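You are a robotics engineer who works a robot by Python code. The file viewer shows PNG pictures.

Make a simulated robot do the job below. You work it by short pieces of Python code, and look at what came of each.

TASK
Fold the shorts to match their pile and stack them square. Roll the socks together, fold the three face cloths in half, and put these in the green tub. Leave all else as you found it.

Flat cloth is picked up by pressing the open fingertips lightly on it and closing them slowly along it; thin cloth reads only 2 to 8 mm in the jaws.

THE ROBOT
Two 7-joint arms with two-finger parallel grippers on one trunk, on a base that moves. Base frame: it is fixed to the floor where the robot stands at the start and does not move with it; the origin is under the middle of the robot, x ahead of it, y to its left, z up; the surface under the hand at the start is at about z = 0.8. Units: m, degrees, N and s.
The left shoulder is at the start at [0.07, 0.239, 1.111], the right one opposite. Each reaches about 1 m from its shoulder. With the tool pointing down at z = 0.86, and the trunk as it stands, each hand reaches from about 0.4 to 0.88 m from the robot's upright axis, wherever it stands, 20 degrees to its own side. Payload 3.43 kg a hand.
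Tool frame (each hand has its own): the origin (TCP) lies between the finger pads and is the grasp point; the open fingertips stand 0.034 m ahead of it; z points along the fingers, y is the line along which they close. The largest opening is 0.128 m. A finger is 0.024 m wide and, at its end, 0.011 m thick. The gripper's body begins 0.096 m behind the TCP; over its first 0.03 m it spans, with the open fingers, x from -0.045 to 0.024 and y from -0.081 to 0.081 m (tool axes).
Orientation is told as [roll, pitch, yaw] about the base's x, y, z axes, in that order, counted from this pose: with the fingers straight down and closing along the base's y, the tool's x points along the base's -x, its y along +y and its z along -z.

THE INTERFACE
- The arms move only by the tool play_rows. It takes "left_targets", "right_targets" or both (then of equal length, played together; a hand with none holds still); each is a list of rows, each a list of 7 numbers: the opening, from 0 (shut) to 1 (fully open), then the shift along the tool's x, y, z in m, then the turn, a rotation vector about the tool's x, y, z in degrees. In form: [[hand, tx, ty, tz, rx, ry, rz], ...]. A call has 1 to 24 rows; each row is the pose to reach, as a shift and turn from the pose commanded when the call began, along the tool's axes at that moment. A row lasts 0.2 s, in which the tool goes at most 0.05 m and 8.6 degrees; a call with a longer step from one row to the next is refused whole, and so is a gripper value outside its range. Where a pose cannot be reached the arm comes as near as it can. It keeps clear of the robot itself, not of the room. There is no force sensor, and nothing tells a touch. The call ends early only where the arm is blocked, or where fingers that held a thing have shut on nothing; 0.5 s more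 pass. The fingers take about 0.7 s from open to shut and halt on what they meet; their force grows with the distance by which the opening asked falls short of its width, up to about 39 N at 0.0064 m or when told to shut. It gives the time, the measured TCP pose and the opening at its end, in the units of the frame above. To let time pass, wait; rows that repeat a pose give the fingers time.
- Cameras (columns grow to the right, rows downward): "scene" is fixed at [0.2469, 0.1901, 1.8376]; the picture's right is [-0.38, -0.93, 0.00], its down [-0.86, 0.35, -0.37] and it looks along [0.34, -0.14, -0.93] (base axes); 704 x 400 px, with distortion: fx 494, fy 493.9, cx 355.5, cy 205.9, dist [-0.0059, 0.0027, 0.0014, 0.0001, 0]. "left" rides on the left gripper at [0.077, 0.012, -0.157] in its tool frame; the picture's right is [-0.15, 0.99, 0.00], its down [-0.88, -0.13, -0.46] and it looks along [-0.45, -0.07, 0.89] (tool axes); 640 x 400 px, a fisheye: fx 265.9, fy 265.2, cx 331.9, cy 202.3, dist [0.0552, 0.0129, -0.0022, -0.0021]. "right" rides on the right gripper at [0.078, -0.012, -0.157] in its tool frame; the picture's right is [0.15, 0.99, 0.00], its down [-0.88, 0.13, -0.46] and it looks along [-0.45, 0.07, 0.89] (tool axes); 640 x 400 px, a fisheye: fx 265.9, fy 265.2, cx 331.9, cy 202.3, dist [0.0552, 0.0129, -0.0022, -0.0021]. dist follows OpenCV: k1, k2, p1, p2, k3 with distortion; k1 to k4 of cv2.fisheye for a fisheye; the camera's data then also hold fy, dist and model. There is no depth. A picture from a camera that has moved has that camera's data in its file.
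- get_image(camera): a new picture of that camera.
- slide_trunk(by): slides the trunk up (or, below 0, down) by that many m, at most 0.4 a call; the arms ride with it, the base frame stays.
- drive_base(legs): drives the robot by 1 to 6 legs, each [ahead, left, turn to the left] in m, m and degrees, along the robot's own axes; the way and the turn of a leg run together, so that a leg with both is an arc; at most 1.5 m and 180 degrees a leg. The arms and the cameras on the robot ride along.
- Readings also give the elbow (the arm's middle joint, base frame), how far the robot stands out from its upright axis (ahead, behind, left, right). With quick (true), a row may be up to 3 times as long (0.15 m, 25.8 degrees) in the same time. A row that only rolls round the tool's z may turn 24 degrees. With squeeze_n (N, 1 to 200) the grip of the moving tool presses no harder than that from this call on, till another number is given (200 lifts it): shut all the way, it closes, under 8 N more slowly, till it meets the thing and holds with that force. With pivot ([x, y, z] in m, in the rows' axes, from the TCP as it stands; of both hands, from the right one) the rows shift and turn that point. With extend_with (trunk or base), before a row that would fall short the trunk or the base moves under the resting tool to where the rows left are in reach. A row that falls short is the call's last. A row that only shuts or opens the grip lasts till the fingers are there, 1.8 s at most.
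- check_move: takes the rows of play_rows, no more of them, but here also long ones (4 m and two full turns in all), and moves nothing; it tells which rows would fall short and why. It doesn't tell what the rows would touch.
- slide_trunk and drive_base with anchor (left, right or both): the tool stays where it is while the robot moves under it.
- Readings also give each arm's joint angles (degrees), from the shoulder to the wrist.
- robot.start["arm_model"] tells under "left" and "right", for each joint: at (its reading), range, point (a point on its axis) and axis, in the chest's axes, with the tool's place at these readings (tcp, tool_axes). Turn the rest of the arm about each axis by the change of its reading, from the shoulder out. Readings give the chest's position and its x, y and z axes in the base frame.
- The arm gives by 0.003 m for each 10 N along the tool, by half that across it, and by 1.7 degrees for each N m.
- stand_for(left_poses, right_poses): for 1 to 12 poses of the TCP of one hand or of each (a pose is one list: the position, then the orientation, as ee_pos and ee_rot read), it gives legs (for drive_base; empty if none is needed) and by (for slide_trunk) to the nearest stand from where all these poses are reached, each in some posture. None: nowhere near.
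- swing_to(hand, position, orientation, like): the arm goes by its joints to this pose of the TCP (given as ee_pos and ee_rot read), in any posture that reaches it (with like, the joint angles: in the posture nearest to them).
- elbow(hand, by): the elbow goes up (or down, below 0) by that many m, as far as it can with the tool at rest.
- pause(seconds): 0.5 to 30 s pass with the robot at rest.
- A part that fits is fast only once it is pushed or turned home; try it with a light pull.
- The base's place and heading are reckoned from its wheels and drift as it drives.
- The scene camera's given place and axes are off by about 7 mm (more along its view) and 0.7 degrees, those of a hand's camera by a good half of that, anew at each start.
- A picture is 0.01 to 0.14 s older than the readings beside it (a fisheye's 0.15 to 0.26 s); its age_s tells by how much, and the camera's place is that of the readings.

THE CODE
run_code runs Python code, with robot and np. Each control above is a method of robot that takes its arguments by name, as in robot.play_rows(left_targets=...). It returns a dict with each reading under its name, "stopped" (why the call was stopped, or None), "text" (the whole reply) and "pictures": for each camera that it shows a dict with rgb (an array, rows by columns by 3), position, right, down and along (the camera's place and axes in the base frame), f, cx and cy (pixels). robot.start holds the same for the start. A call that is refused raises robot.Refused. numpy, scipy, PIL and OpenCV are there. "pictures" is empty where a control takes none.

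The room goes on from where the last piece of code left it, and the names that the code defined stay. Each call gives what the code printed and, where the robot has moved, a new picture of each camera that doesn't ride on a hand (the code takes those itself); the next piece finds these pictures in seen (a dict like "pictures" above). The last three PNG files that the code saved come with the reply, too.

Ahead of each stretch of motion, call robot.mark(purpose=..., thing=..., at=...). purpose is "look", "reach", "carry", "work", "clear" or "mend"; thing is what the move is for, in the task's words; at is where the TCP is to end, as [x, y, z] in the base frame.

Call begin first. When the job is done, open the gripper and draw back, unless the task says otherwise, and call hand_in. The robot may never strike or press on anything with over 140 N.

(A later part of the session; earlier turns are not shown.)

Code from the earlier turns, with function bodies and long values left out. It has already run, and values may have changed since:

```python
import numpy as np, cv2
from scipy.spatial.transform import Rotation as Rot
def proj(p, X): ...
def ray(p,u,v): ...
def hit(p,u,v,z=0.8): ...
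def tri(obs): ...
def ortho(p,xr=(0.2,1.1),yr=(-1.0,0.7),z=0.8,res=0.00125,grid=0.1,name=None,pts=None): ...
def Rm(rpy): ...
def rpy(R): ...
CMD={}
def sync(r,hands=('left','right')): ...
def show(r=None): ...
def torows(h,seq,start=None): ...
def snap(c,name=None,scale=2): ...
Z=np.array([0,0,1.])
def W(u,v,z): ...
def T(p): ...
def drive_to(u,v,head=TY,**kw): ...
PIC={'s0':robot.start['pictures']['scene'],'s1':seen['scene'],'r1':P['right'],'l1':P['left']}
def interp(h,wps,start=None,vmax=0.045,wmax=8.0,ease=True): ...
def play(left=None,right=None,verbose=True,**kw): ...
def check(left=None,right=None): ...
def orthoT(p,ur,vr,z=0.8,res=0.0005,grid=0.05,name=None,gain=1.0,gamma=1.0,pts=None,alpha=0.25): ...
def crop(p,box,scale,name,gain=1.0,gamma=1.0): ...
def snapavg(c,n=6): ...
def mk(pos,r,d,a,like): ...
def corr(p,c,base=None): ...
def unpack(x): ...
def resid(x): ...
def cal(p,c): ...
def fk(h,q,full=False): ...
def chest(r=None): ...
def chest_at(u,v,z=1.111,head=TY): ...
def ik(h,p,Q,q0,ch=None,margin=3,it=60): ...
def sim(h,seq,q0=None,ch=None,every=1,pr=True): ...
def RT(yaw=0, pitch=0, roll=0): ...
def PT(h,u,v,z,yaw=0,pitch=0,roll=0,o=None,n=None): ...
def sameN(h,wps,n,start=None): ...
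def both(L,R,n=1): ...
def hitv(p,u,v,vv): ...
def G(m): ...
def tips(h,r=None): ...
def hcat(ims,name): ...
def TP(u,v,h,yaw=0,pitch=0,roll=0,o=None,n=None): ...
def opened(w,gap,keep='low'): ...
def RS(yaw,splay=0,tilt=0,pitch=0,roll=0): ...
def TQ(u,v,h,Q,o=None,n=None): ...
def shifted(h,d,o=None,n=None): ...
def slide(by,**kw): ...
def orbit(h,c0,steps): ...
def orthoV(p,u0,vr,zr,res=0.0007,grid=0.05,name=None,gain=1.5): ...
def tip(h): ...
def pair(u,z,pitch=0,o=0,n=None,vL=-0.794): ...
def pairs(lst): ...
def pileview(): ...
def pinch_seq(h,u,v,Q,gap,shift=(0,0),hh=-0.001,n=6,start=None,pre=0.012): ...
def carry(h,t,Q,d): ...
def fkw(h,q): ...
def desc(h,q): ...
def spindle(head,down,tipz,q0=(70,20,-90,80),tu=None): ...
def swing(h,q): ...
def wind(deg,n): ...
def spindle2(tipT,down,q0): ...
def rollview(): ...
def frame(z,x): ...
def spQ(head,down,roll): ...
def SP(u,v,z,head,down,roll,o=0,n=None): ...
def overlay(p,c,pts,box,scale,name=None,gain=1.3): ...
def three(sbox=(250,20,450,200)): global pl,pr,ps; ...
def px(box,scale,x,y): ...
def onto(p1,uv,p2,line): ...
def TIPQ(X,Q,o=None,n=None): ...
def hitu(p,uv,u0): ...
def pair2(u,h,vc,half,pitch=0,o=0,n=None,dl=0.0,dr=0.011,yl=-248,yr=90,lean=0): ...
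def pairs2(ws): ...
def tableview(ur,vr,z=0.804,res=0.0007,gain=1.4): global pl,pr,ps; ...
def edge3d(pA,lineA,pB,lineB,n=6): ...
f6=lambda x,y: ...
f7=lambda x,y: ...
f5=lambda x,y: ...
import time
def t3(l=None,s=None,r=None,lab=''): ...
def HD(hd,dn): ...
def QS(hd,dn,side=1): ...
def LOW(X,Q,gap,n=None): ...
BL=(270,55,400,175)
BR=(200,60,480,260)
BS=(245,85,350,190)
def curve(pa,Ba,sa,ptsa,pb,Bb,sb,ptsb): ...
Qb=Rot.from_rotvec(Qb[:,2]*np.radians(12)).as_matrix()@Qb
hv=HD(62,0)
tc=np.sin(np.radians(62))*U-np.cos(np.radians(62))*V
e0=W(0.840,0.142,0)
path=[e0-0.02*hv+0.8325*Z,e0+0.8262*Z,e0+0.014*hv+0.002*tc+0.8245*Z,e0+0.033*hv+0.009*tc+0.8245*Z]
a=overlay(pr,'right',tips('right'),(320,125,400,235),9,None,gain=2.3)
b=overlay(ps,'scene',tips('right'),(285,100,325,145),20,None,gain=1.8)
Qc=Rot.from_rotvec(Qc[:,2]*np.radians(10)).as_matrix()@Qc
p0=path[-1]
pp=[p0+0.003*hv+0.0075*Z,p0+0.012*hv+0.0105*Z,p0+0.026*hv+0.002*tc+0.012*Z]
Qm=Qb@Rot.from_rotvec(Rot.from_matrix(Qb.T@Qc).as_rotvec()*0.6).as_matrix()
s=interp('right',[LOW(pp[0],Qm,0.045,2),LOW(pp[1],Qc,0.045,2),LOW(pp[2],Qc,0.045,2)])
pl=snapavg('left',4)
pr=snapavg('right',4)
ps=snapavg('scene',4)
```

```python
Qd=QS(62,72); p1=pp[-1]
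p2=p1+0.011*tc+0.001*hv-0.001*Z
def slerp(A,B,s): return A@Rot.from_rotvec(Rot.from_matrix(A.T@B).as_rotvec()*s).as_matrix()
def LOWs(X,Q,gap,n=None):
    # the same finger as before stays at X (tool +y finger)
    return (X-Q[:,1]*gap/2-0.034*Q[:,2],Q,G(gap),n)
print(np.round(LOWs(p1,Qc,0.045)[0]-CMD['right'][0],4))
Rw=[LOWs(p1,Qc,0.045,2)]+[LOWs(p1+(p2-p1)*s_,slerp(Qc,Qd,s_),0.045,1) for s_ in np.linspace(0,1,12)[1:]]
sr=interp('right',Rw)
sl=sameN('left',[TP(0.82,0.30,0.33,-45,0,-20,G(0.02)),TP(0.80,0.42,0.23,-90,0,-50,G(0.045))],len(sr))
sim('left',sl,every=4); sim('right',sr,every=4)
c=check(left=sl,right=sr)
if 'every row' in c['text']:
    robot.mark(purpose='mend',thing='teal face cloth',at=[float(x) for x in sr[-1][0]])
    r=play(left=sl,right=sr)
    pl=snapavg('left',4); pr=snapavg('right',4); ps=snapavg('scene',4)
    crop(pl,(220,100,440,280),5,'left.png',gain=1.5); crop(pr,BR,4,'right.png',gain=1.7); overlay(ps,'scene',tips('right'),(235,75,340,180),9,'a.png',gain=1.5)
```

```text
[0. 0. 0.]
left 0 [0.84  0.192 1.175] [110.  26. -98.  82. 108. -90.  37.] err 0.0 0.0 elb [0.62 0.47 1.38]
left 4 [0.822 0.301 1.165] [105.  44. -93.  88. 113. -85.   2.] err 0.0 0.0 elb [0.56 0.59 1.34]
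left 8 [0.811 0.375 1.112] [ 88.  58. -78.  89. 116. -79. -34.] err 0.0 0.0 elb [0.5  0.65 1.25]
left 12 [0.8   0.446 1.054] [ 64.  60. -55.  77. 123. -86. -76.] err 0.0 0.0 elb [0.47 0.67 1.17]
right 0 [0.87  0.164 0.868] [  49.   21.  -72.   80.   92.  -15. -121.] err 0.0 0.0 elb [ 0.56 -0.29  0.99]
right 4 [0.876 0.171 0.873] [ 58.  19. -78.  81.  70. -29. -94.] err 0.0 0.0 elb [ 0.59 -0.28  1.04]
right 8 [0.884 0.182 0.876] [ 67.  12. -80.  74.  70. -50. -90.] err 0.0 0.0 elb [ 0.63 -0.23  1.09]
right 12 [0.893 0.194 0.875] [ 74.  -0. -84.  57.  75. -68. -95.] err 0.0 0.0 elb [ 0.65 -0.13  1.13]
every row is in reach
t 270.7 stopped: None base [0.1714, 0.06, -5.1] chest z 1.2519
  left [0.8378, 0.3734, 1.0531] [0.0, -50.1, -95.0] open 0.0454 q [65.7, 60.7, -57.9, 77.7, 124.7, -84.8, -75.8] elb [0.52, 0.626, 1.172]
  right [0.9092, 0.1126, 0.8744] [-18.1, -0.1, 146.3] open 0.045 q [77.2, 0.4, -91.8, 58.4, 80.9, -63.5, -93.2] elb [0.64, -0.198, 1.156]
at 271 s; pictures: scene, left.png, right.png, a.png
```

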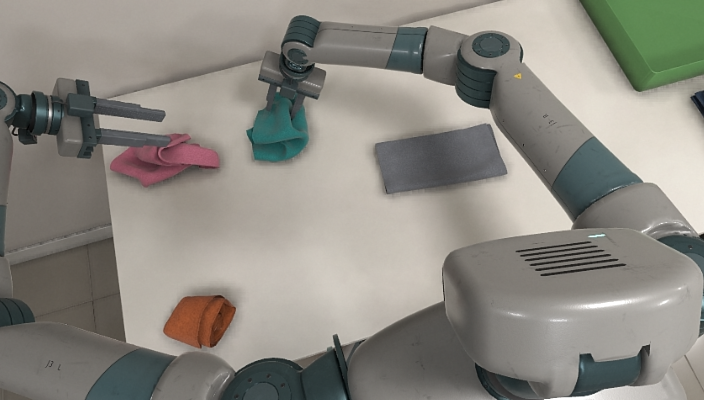

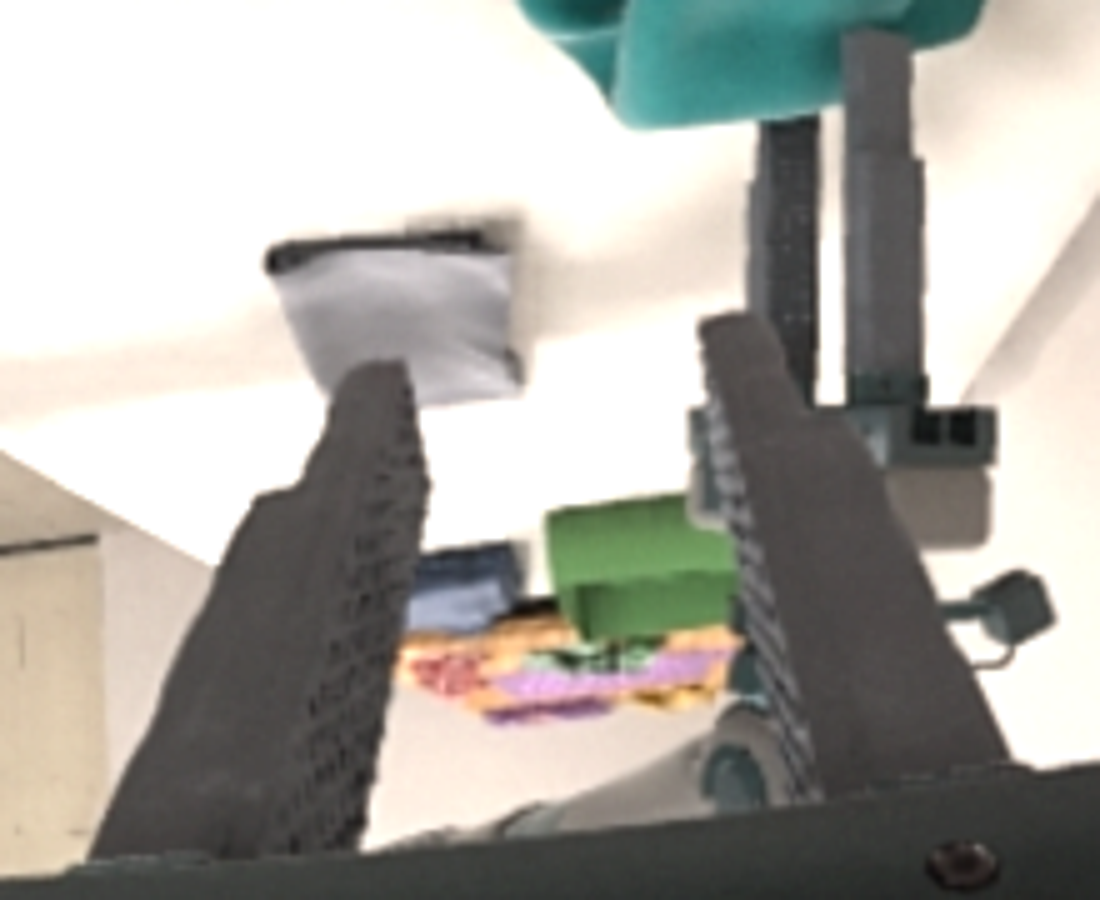

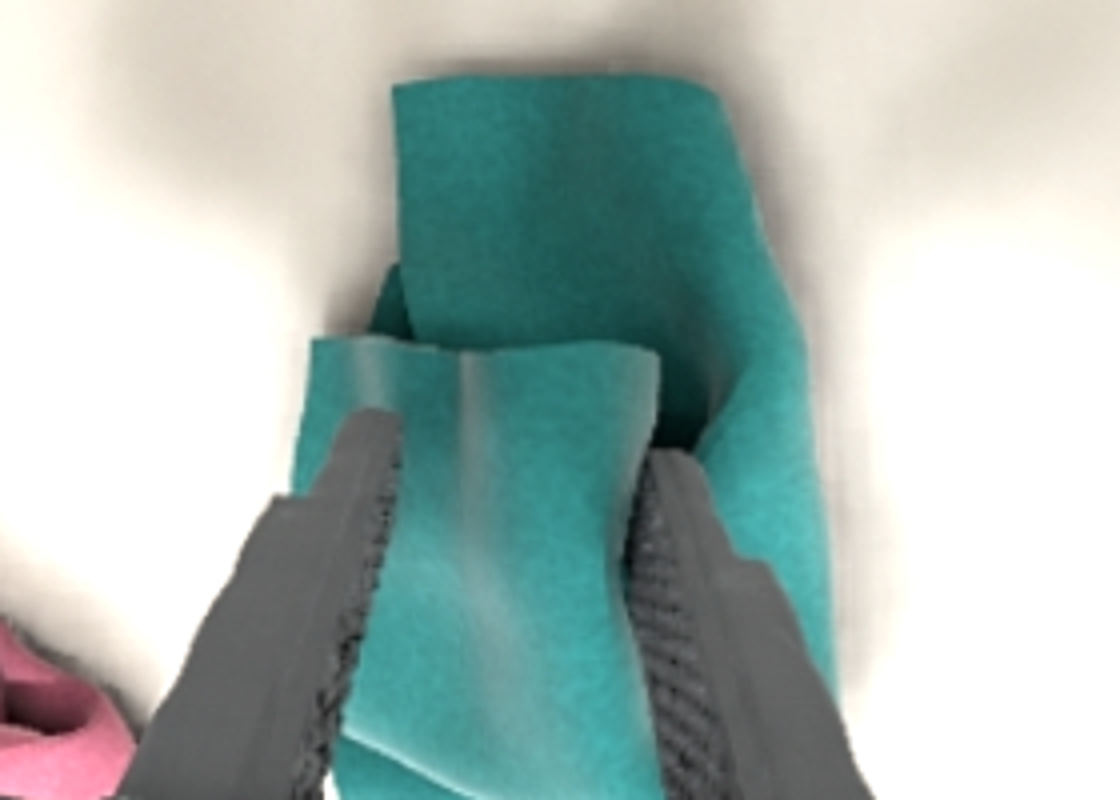

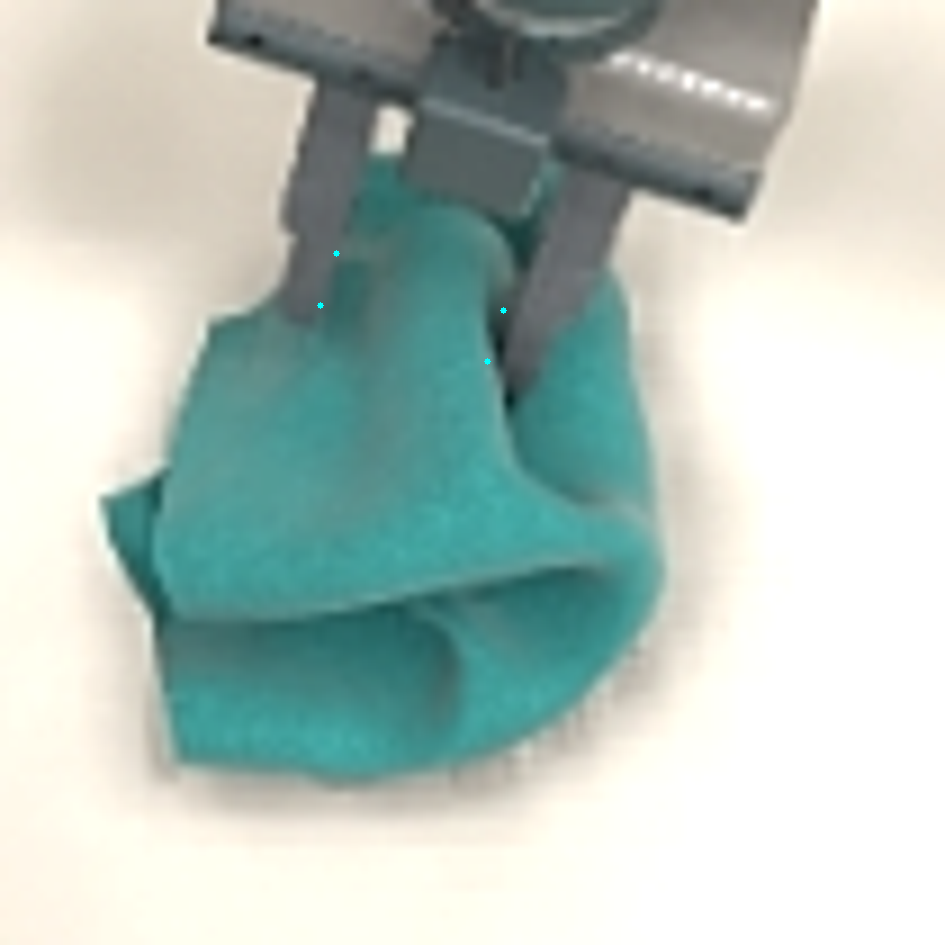

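```python
p3=p2+0.008*hv-0.003*Z
Qe=QS(62,76)
robot.mark(purpose='mend',thing='teal face cloth',at=[float(x) for x in LOWs(p3,Qe,0.0)[0]])
w0=LOWs(p2-0.003*Z,Qe,0.041,1); w1=LOWs(p3,Qe,0.007,6); w1=(w1[0],w1[1],0,6)
s=interp('right',[w0,w1]); s+=[s[-1]]
r=play(right=s)
pl=snapavg('left',2); pr=snapavg('right',3); ps=snapavg('scene',3)
crop(pr,BR,4,'right.png',gain=1.7); overlay(ps,'scene',tips('right'),(235,75,340,180),9,'a.png',gain=1.5)
```

```text
t 273.1 stopped: None base [0.1714, 0.06, -5.1] chest z 1.2519
  left [0.838, 0.3734, 1.0525] [0.0, -50.2, -95.0] open 0.0454 q [65.6, 60.6, -57.9, 77.7, 124.7, -84.8, -75.9] elb [0.52, 0.626, 1.171]
  right [0.9044, 0.1059, 0.8664] [-14.1, 0.2, 146.4] open 0.0061 q [77.3, -0.9, -92.7, 56.2, 81.3, -66.7, -93.8] elb [0.64, -0.188, 1.157]
at 273 s; pictures: scene, right.png, a.png
```

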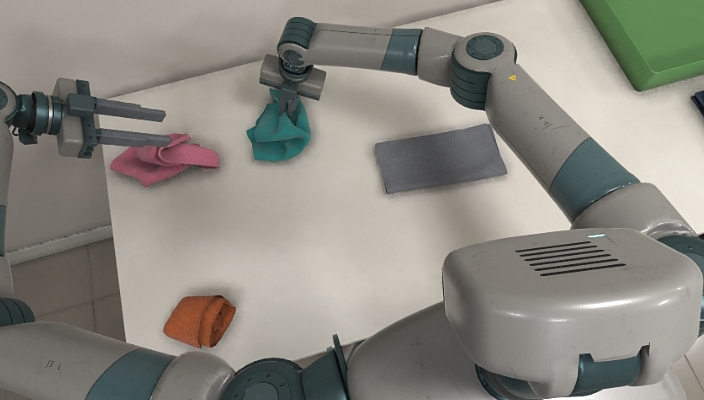

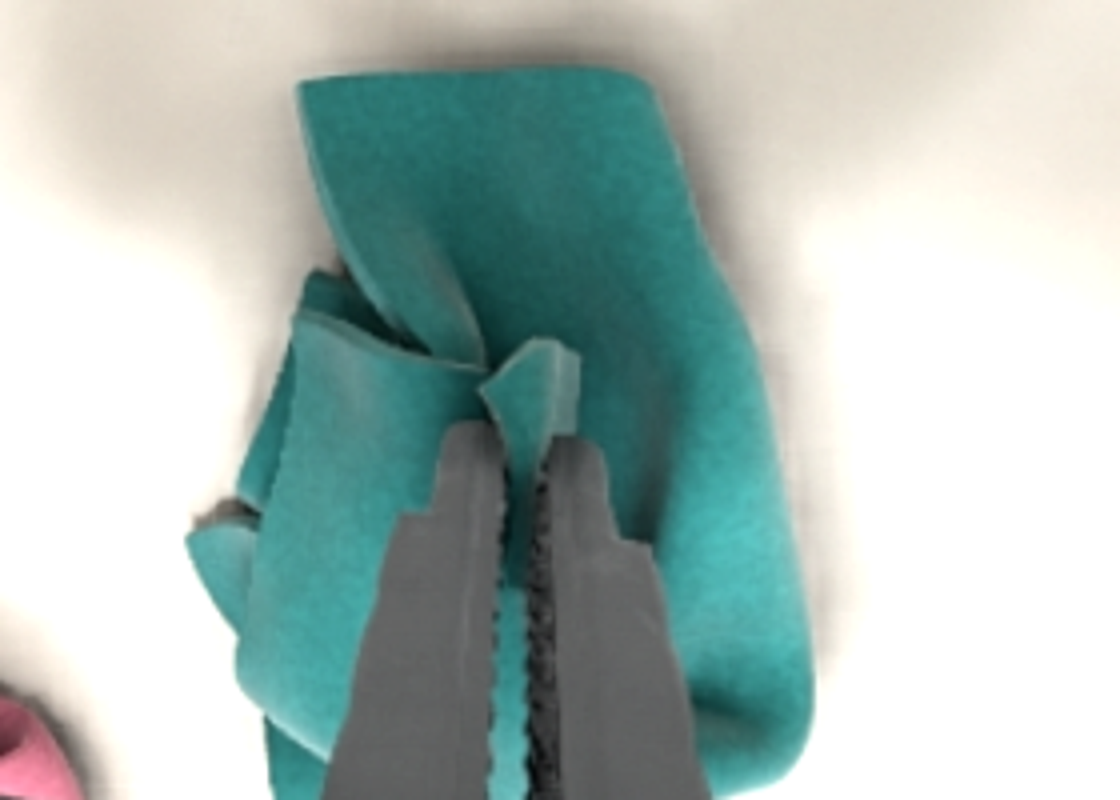

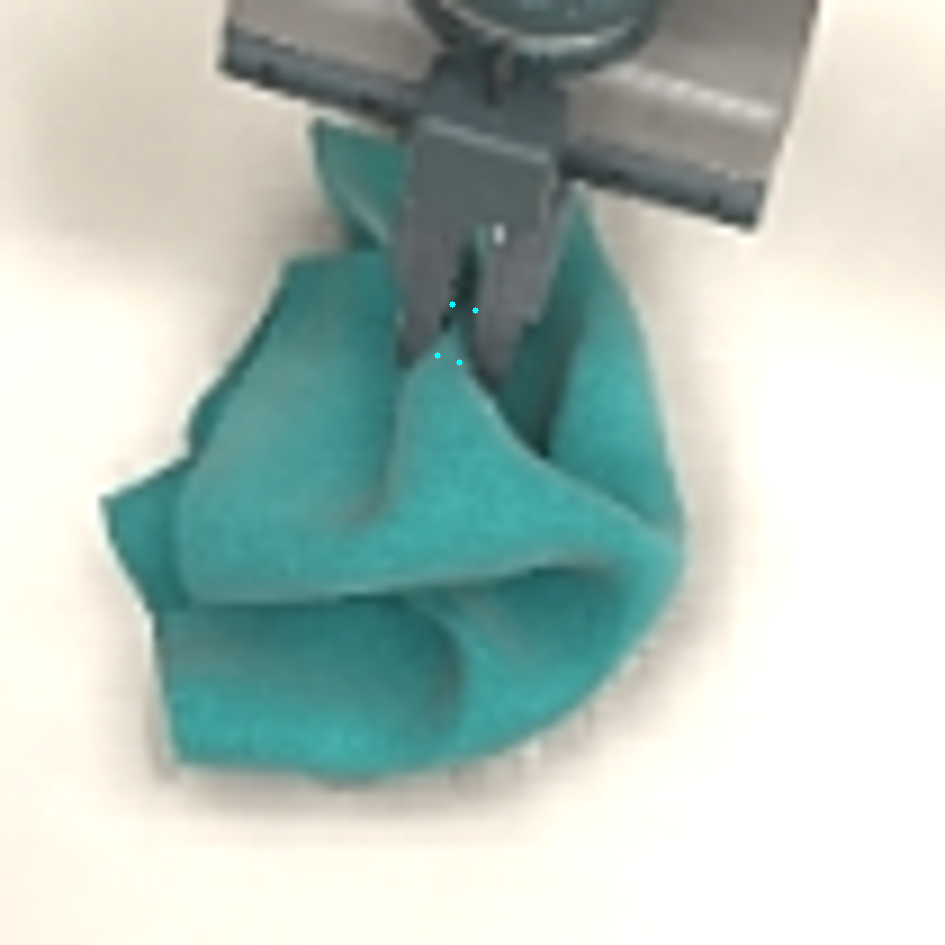

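```python
t0=T(tip('right')); print(t0)
robot.mark(purpose='carry',thing='teal face cloth',at=[float(x) for x in TP(0.79,0.10,0.44,90)[0]])
s=interp('right',[TQ(t0[0],t0[1],0.06,Qe,0,2),TQ(0.885,0.185,0.14,RT(142,3,8),0,3),TP(0.855,0.165,0.29,118,o=0,n=5),TP(0.805,0.12,0.42,96,o=0,n=4),TP(0.79,0.10,0.44,90,o=0,n=2)])
sim('right',s,every=5)
c=check(right=s)
if 'every row' in c['text']:
    r=play(right=s)
    time.sleep(1.0)
    three((230,0,430,200))
```

```text
[0.89294326 0.19471058 0.83334673]
right 0 [0.889 0.187 0.881] [ 77.  -1. -90.  56.  81. -69. -95.] err 0.0 0.0 elb [ 0.66 -0.13  1.16]
right 5 [0.878 0.177 1.006] [ 89.  -2. -91.  58.  91. -82. -78.] err 0.0 0.0 elb [ 0.67 -0.12  1.25]
right 10 [0.842 0.154 1.158] [ 109.   -2. -101.   60.  112.  -90.  -53.] err 0.0 0.0 elb [ 0.65 -0.12  1.38]
right 15 [0.79  0.1   1.276] [ 122.    6. -103.   70.  123.  -93.  -29.] err 0.0 0.0 elb [ 0.61 -0.18  1.48]
every row is in reach
t 276.8 stopped: None base [0.1714, 0.06, -5.1] chest z 1.2511
  left [0.8379, 0.3731, 1.053] [0.0, -50.2, -95.0] open 0.0454 q [65.7, 60.6, -57.8, 77.6, 124.7, -84.9, -75.8] elb [0.521, 0.626, 1.171]
  right [0.797, 0.0276, 1.2766] [0.1, -0.3, 84.6] open 0.0061 q [113.7, 7.4, -86.2, 71.3, 110.5, -103.1, -22.9] elb [0.61, -0.247, 1.426]
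at 278 s; pictures: scene, left.png, right.png, a.png
```

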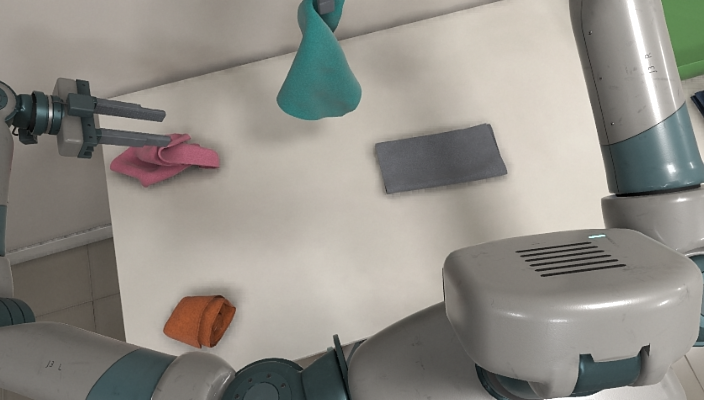

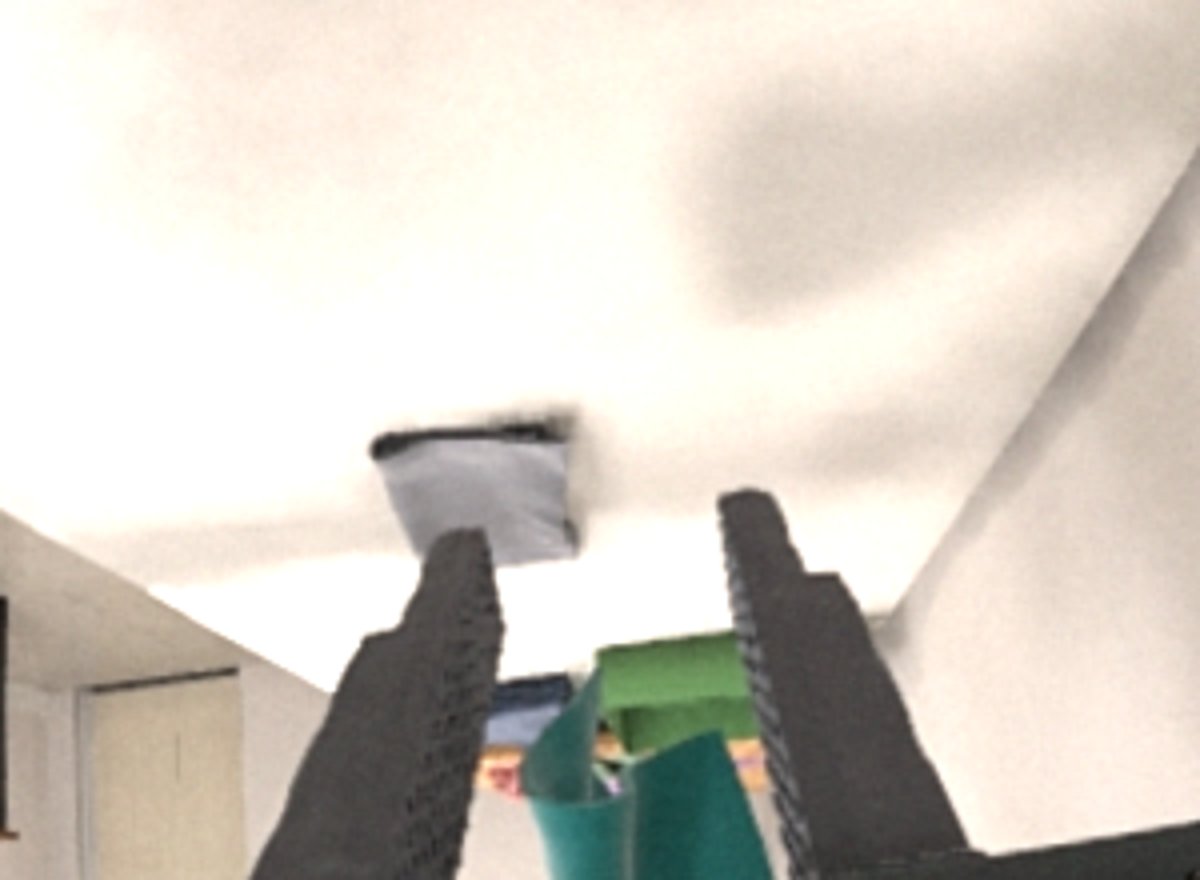

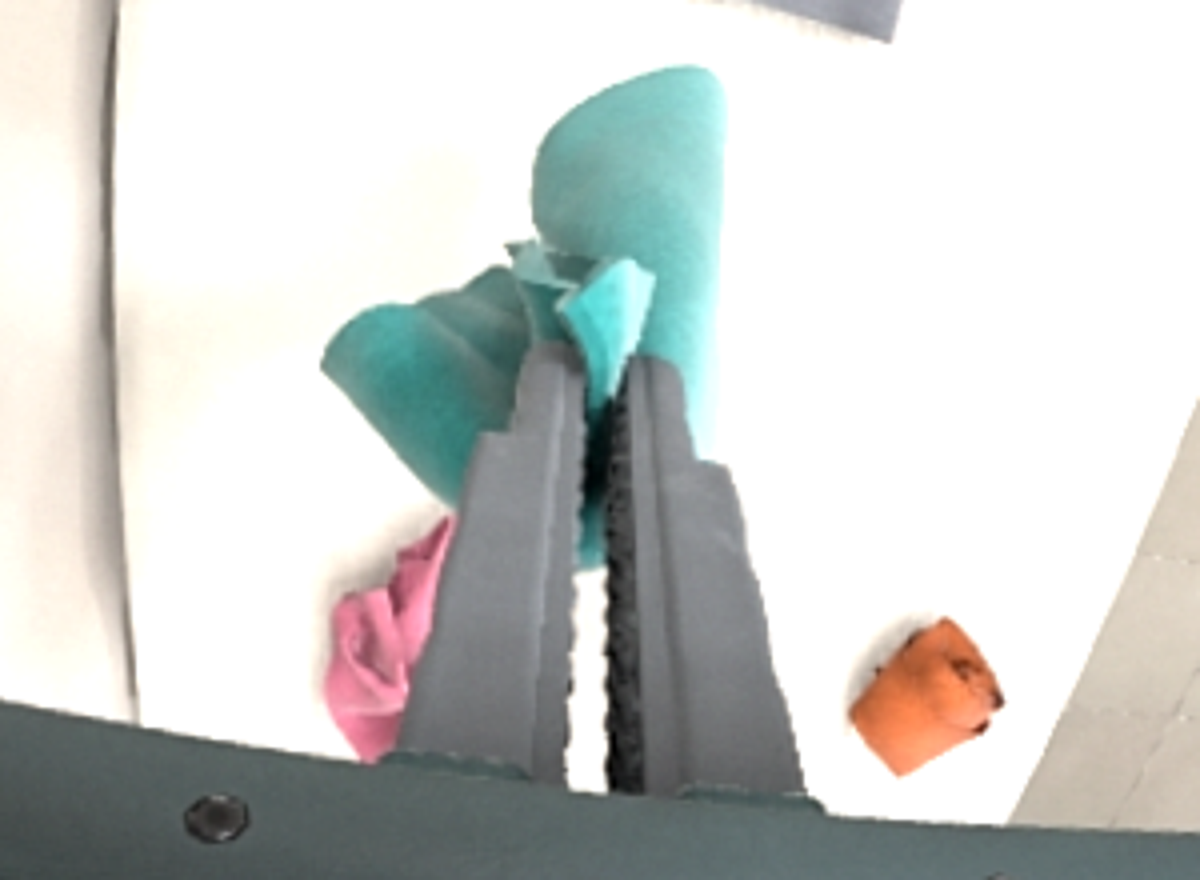

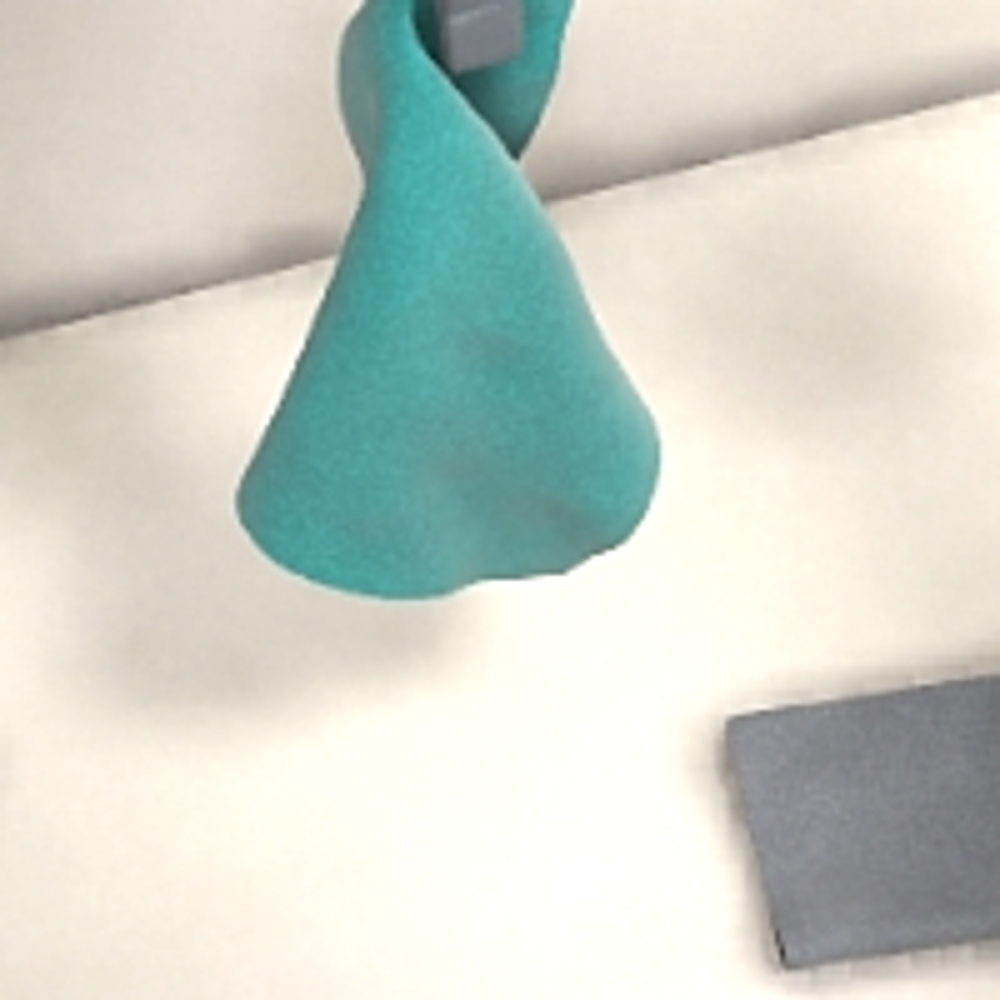

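```python
pl=snapavg('left',6); pr=snapavg('right',6); ps=snapavg('scene',6)
PIC['l12']=pl; PIC['r12']=pr; PIC['s12']=ps
crop(pl,(260,170,420,330),6,'left.png',gain=2.2); crop(pr,(250,85,380,235),7,'right.png',gain=1.7); crop(ps,(265,0,375,130),8,'a.png',gain=1.7)
```

```text
at 281 s; pictures: left.png, right.png, a.png
```

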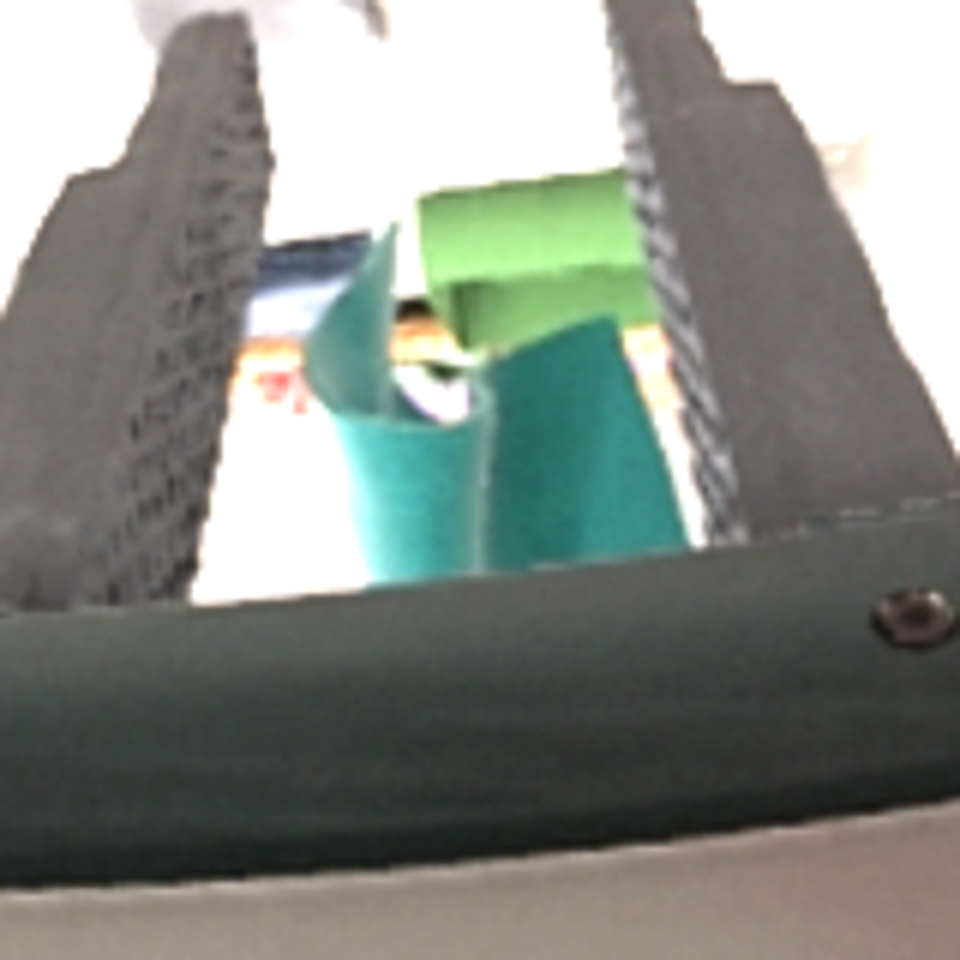

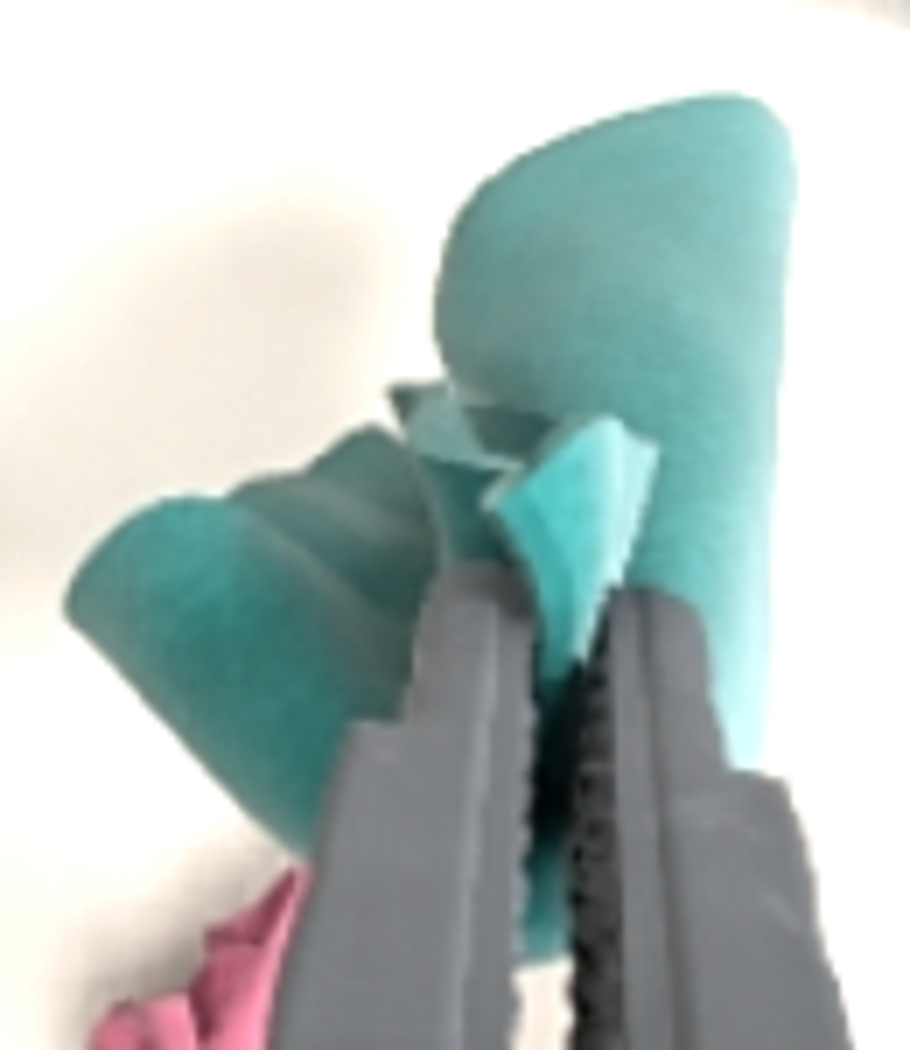

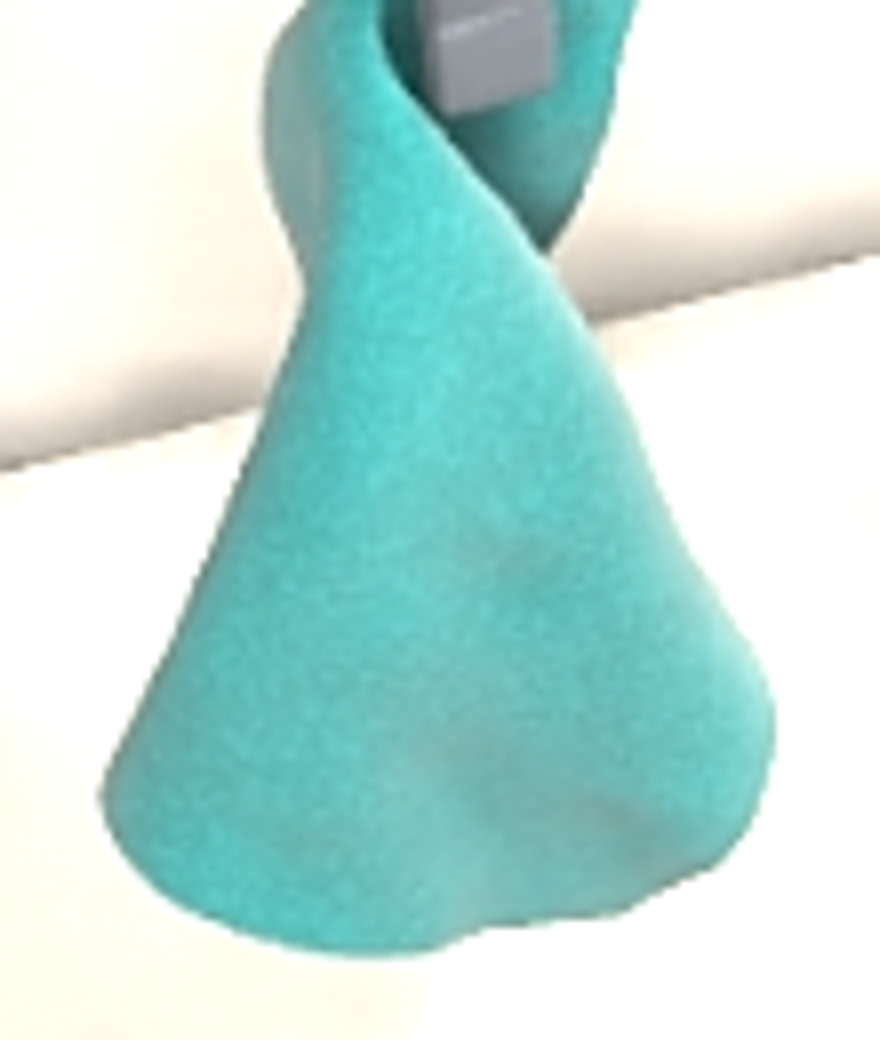

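```python
L=cal(pl,'left');R_=cal(pr,'right');Sc=cal(ps,'scene')
BL=(260,170,420,330);BR=(250,85,380,235);BS=(265,0,375,130); sl_,sr_,ss_=6,7,8
for l in((395,225),(612,315),(305,365),(490,370),(415,425)):
    for r_ in((390,385),(65,600),(370,428),(440,330),(740,95)):
        X,e=tri([(L,*px(BL,6,*l)),(R_,*px(BR,7,*r_))])
        if e[0]<0.008: print(l,r_,T(X).round(3),round(e[0],4),'dist to tips',round(np.linalg.norm(X-tip('right')),3),'scene px',((proj(Sc,X)+0.5-np.array(BS[:2]))*8).round())
    w=ray(L,*px(BL,6,*l)); print(' ray',l,[T(L['position']+w*(v-T(L['position'])[1])/T(w)[1]).round(3).tolist() for v in(0.18,0.10,0.02)])
```

```text
(395, 225) (740, 95) [0.754 0.055 0.977] 0.004 dist to tips 0.271 scene px [756. 893.]
 ray (395, 225) [[0.764, 0.18, 1.004], [0.755, 0.1, 0.987], [0.747, 0.02, 0.97]]
(612, 315) (390, 385) [0.825 0.125 1.03 ] 0.0031 dist to tips 0.216 scene px [397. 609.]
(612, 315) (370, 428) [0.827 0.134 1.031] 0.0048 dist to tips 0.217 scene px [356. 611.]
(612, 315) (440, 330) [0.821 0.111 1.028] 0.0018 dist to tips 0.217 scene px [454. 615.]
 ray (612, 315) [[0.821, 0.18, 1.037], [0.823, 0.1, 1.026], [0.825, 0.02, 1.016]]
 ray (305, 365) [[0.734, 0.18, 1.04], [0.72, 0.1, 1.03], [0.706, 0.02, 1.02]]
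(490, 370) (740, 95) [0.771 0.05  1.035] 0.0071 dist to tips 0.214 scene px [753. 698.]
 ray (490, 370) [[0.785, 0.18, 1.048], [0.781, 0.1, 1.039], [0.777, 0.02, 1.031]]
 ray (415, 425) [[0.763, 0.18, 1.061], [0.754, 0.1, 1.054], [0.746, 0.02, 1.048]]
at 281 s; pictures: none, as the robot has not moved
```

```python
def QD(hd,dn): return frame(HD(hd,dn),-Z)   # camera underneath
w=TQ(0.73,0.275,0.20,QD(-66,8),G(0.045))
s=sameN('left',[w],9); sim('left',s,every=4)
c=check(left=s)
if 'every row' in c['text']:
    robot.mark(purpose='reach',thing='teal face cloth',at=[float(x) for x in w[0]])
    r=play(left=s)
    pl=snapavg('left',5); pr=snapavg('right',3); ps=snapavg('scene',3)
    PIC['l13']=pl; PIC['r13']=pr; PIC['s13']=ps
    crop(pl,(220,100,460,300),5,'left.png',gain=2.0); crop(pr,(250,85,380,235),7,'right.png',gain=1.7)
```

```text
left 0 [0.79  0.43  1.048] [ 57.  61. -49.  82. 124. -82. -73.] err 0.0 0.0 elb [0.45 0.67 1.14]
left 4 [0.754 0.369 1.028] [ 26.  54. -16.  99. 116. -69. -62.] err 0.0 0.0 elb [0.38 0.65 1.03]
left 8 [0.716 0.306 1.007] [  6.  39.   1. 113. 106. -59. -55.] err 0.0 0.0 elb [0.31 0.58 0.92]
every row is in reach
t 283.5 stopped: None base [0.1714, 0.06, -5.1] chest z 1.2517
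  left [0.7419, 0.2407, 1.0064] [-0.4, -82.0, -70.8] open 0.0454 q [22.1, 66.9, -40.0, 113.6, 147.1, -28.6, -86.7] elb [0.397, 0.664, 1.088]
  right [0.7969, 0.027, 1.2764] [0.1, -0.3, 84.7] open 0.0061 q [113.5, 7.4, -86.2, 71.2, 110.4, -103.1, -23.1] elb [0.61, -0.247, 1.425]
at 284 s; pictures: scene, left.png, right.png
```

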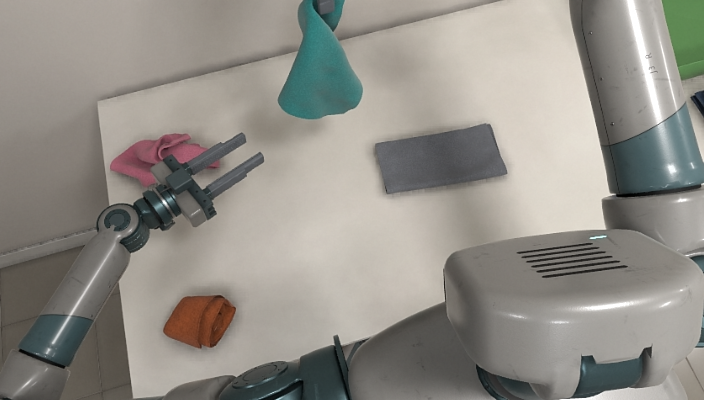

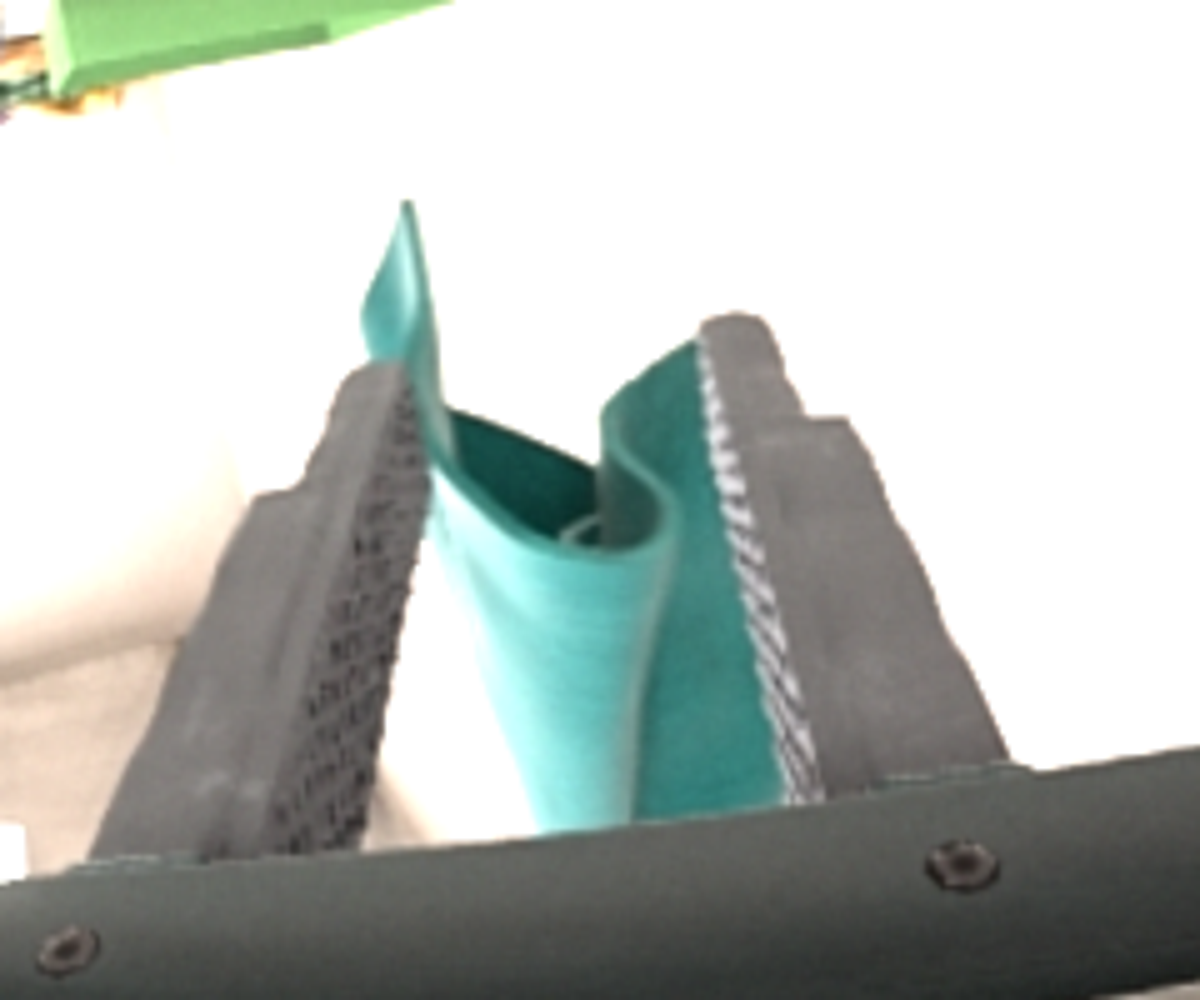

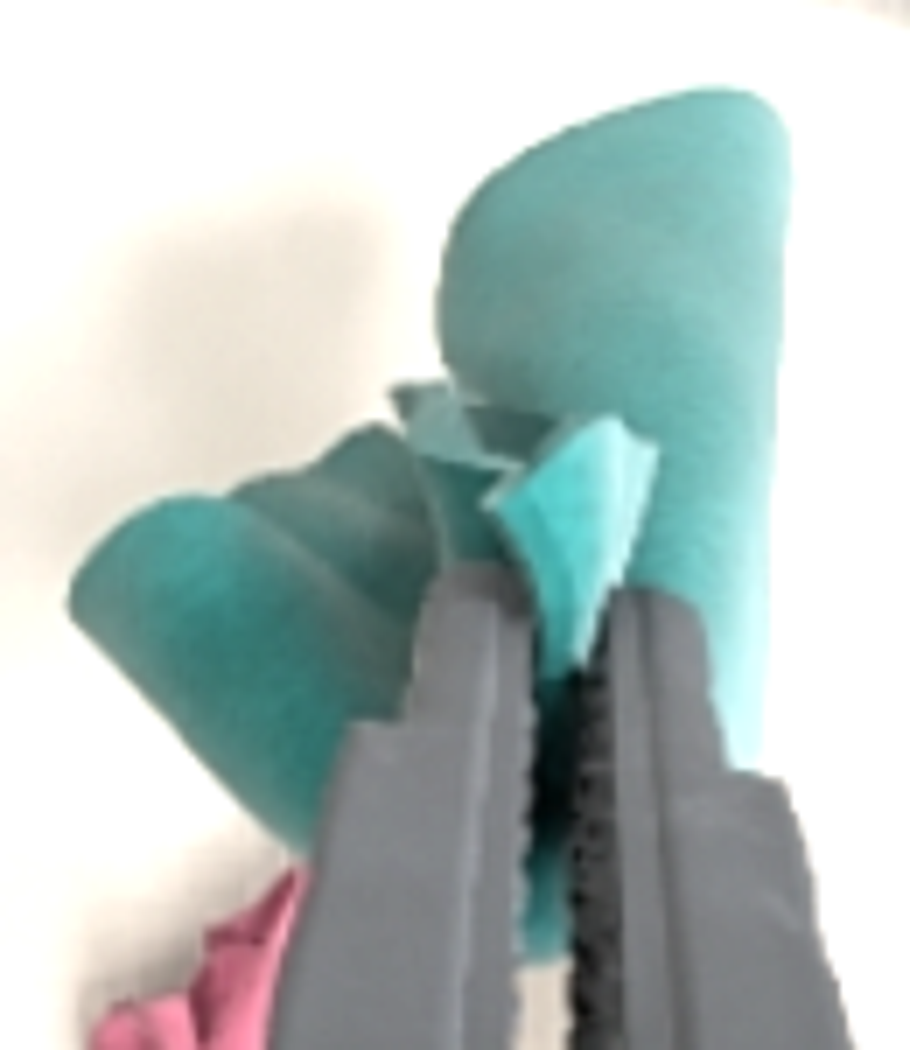

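```python
L1=cal(PIC['l12'],'left'); L2=cal(PIC['l13'],'left'); R_=cal(PIC['r13'],'right'); Sc=cal(PIC['s13'],'scene')
B1=(260,170); B2=(220,100)
X,e=tri([(L1,*px(B1,6,395,225)),(L2,*px(B2,5,407,200))]); print('O',T(X).round(3),e,np.linalg.norm(X-tip('right')))
w=ray(L1,*px(B1,6,612,315))
for v in(0.2,0.18,0.16,0.14,0.12,0.10,0.08):
    Y=L1['position']+w*(v-T(L1['position'])[1])/T(w)[1]
    print(T(Y).round(3),'l13',((proj(L2,Y)+0.5-np.array(B2))*5).round(),'r',((proj(R_,Y)+0.5-np.array(BR[:2]))*7).round(),'s',((proj(Sc,Y)+0.5-np.array(BS[:2]))*8).round(),round(np.linalg.norm(Y-tip('right')),3))
ed=curve(L2,B2,5,[(450,460),(500,520),(560,552),(630,548),(668,505),(640,465),(605,430),(640,378),(695,343)],L1,B1,6,[(305,365),(335,412),(415,425),(470,420),(490,395),(480,372),(540,345),(612,315)])
crop(PIC['l13'],(280,140,400,270),9,'left.png',gain=3.0,gamma=0.8)
```

```text
O [0.755 0.092 0.984] [0.0014693428415882526, 0.001469342841588465] 0.26052012829301113
[0.821 0.2   1.04 ] l13 [823. 404.] r [385. 716.] s [ 94. 679.] 0.228
[0.821 0.18  1.037] l13 [781. 379.] r [393. 632.] s [176. 663.] 0.222
[0.822 0.16  1.034] l13 [743. 357.] r [401. 545.] s [258. 647.] 0.218
[0.822 0.14  1.032] l13 [708. 337.] r [410. 457.] s [339. 631.] 0.216
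[0.823 0.12  1.029] l13 [676. 318.] r [419. 367.] s [419. 616.] 0.216
[0.823 0.1   1.026] l13 [647. 302.] r [429. 275.] s [498. 601.] 0.218
[0.824 0.08  1.024] l13 [621. 286.] r [439. 183.] s [576. 585.] 0.222
(450, 460) [0.7471 0.1214 1.0535] 0.0001
(500, 520) [0.7403 0.183  1.0526] 0.0
(560, 552) [0.7476 0.201  1.0574] 0.0
(630, 548) [0.7655 0.1988 1.0622] 0.0
(668, 505) [0.7816 0.1873 1.059 ] 0.0001
(640, 465) [0.7839 0.1684 1.0536] 0.0
(605, 430) [0.7813 0.1542 1.0465] 0.0
(640, 378) [0.7989 0.1416 1.0384] 0.0
(695, 343) [0.818  0.1394 1.0328] 0.0
at 284 s; pictures: left.png
```

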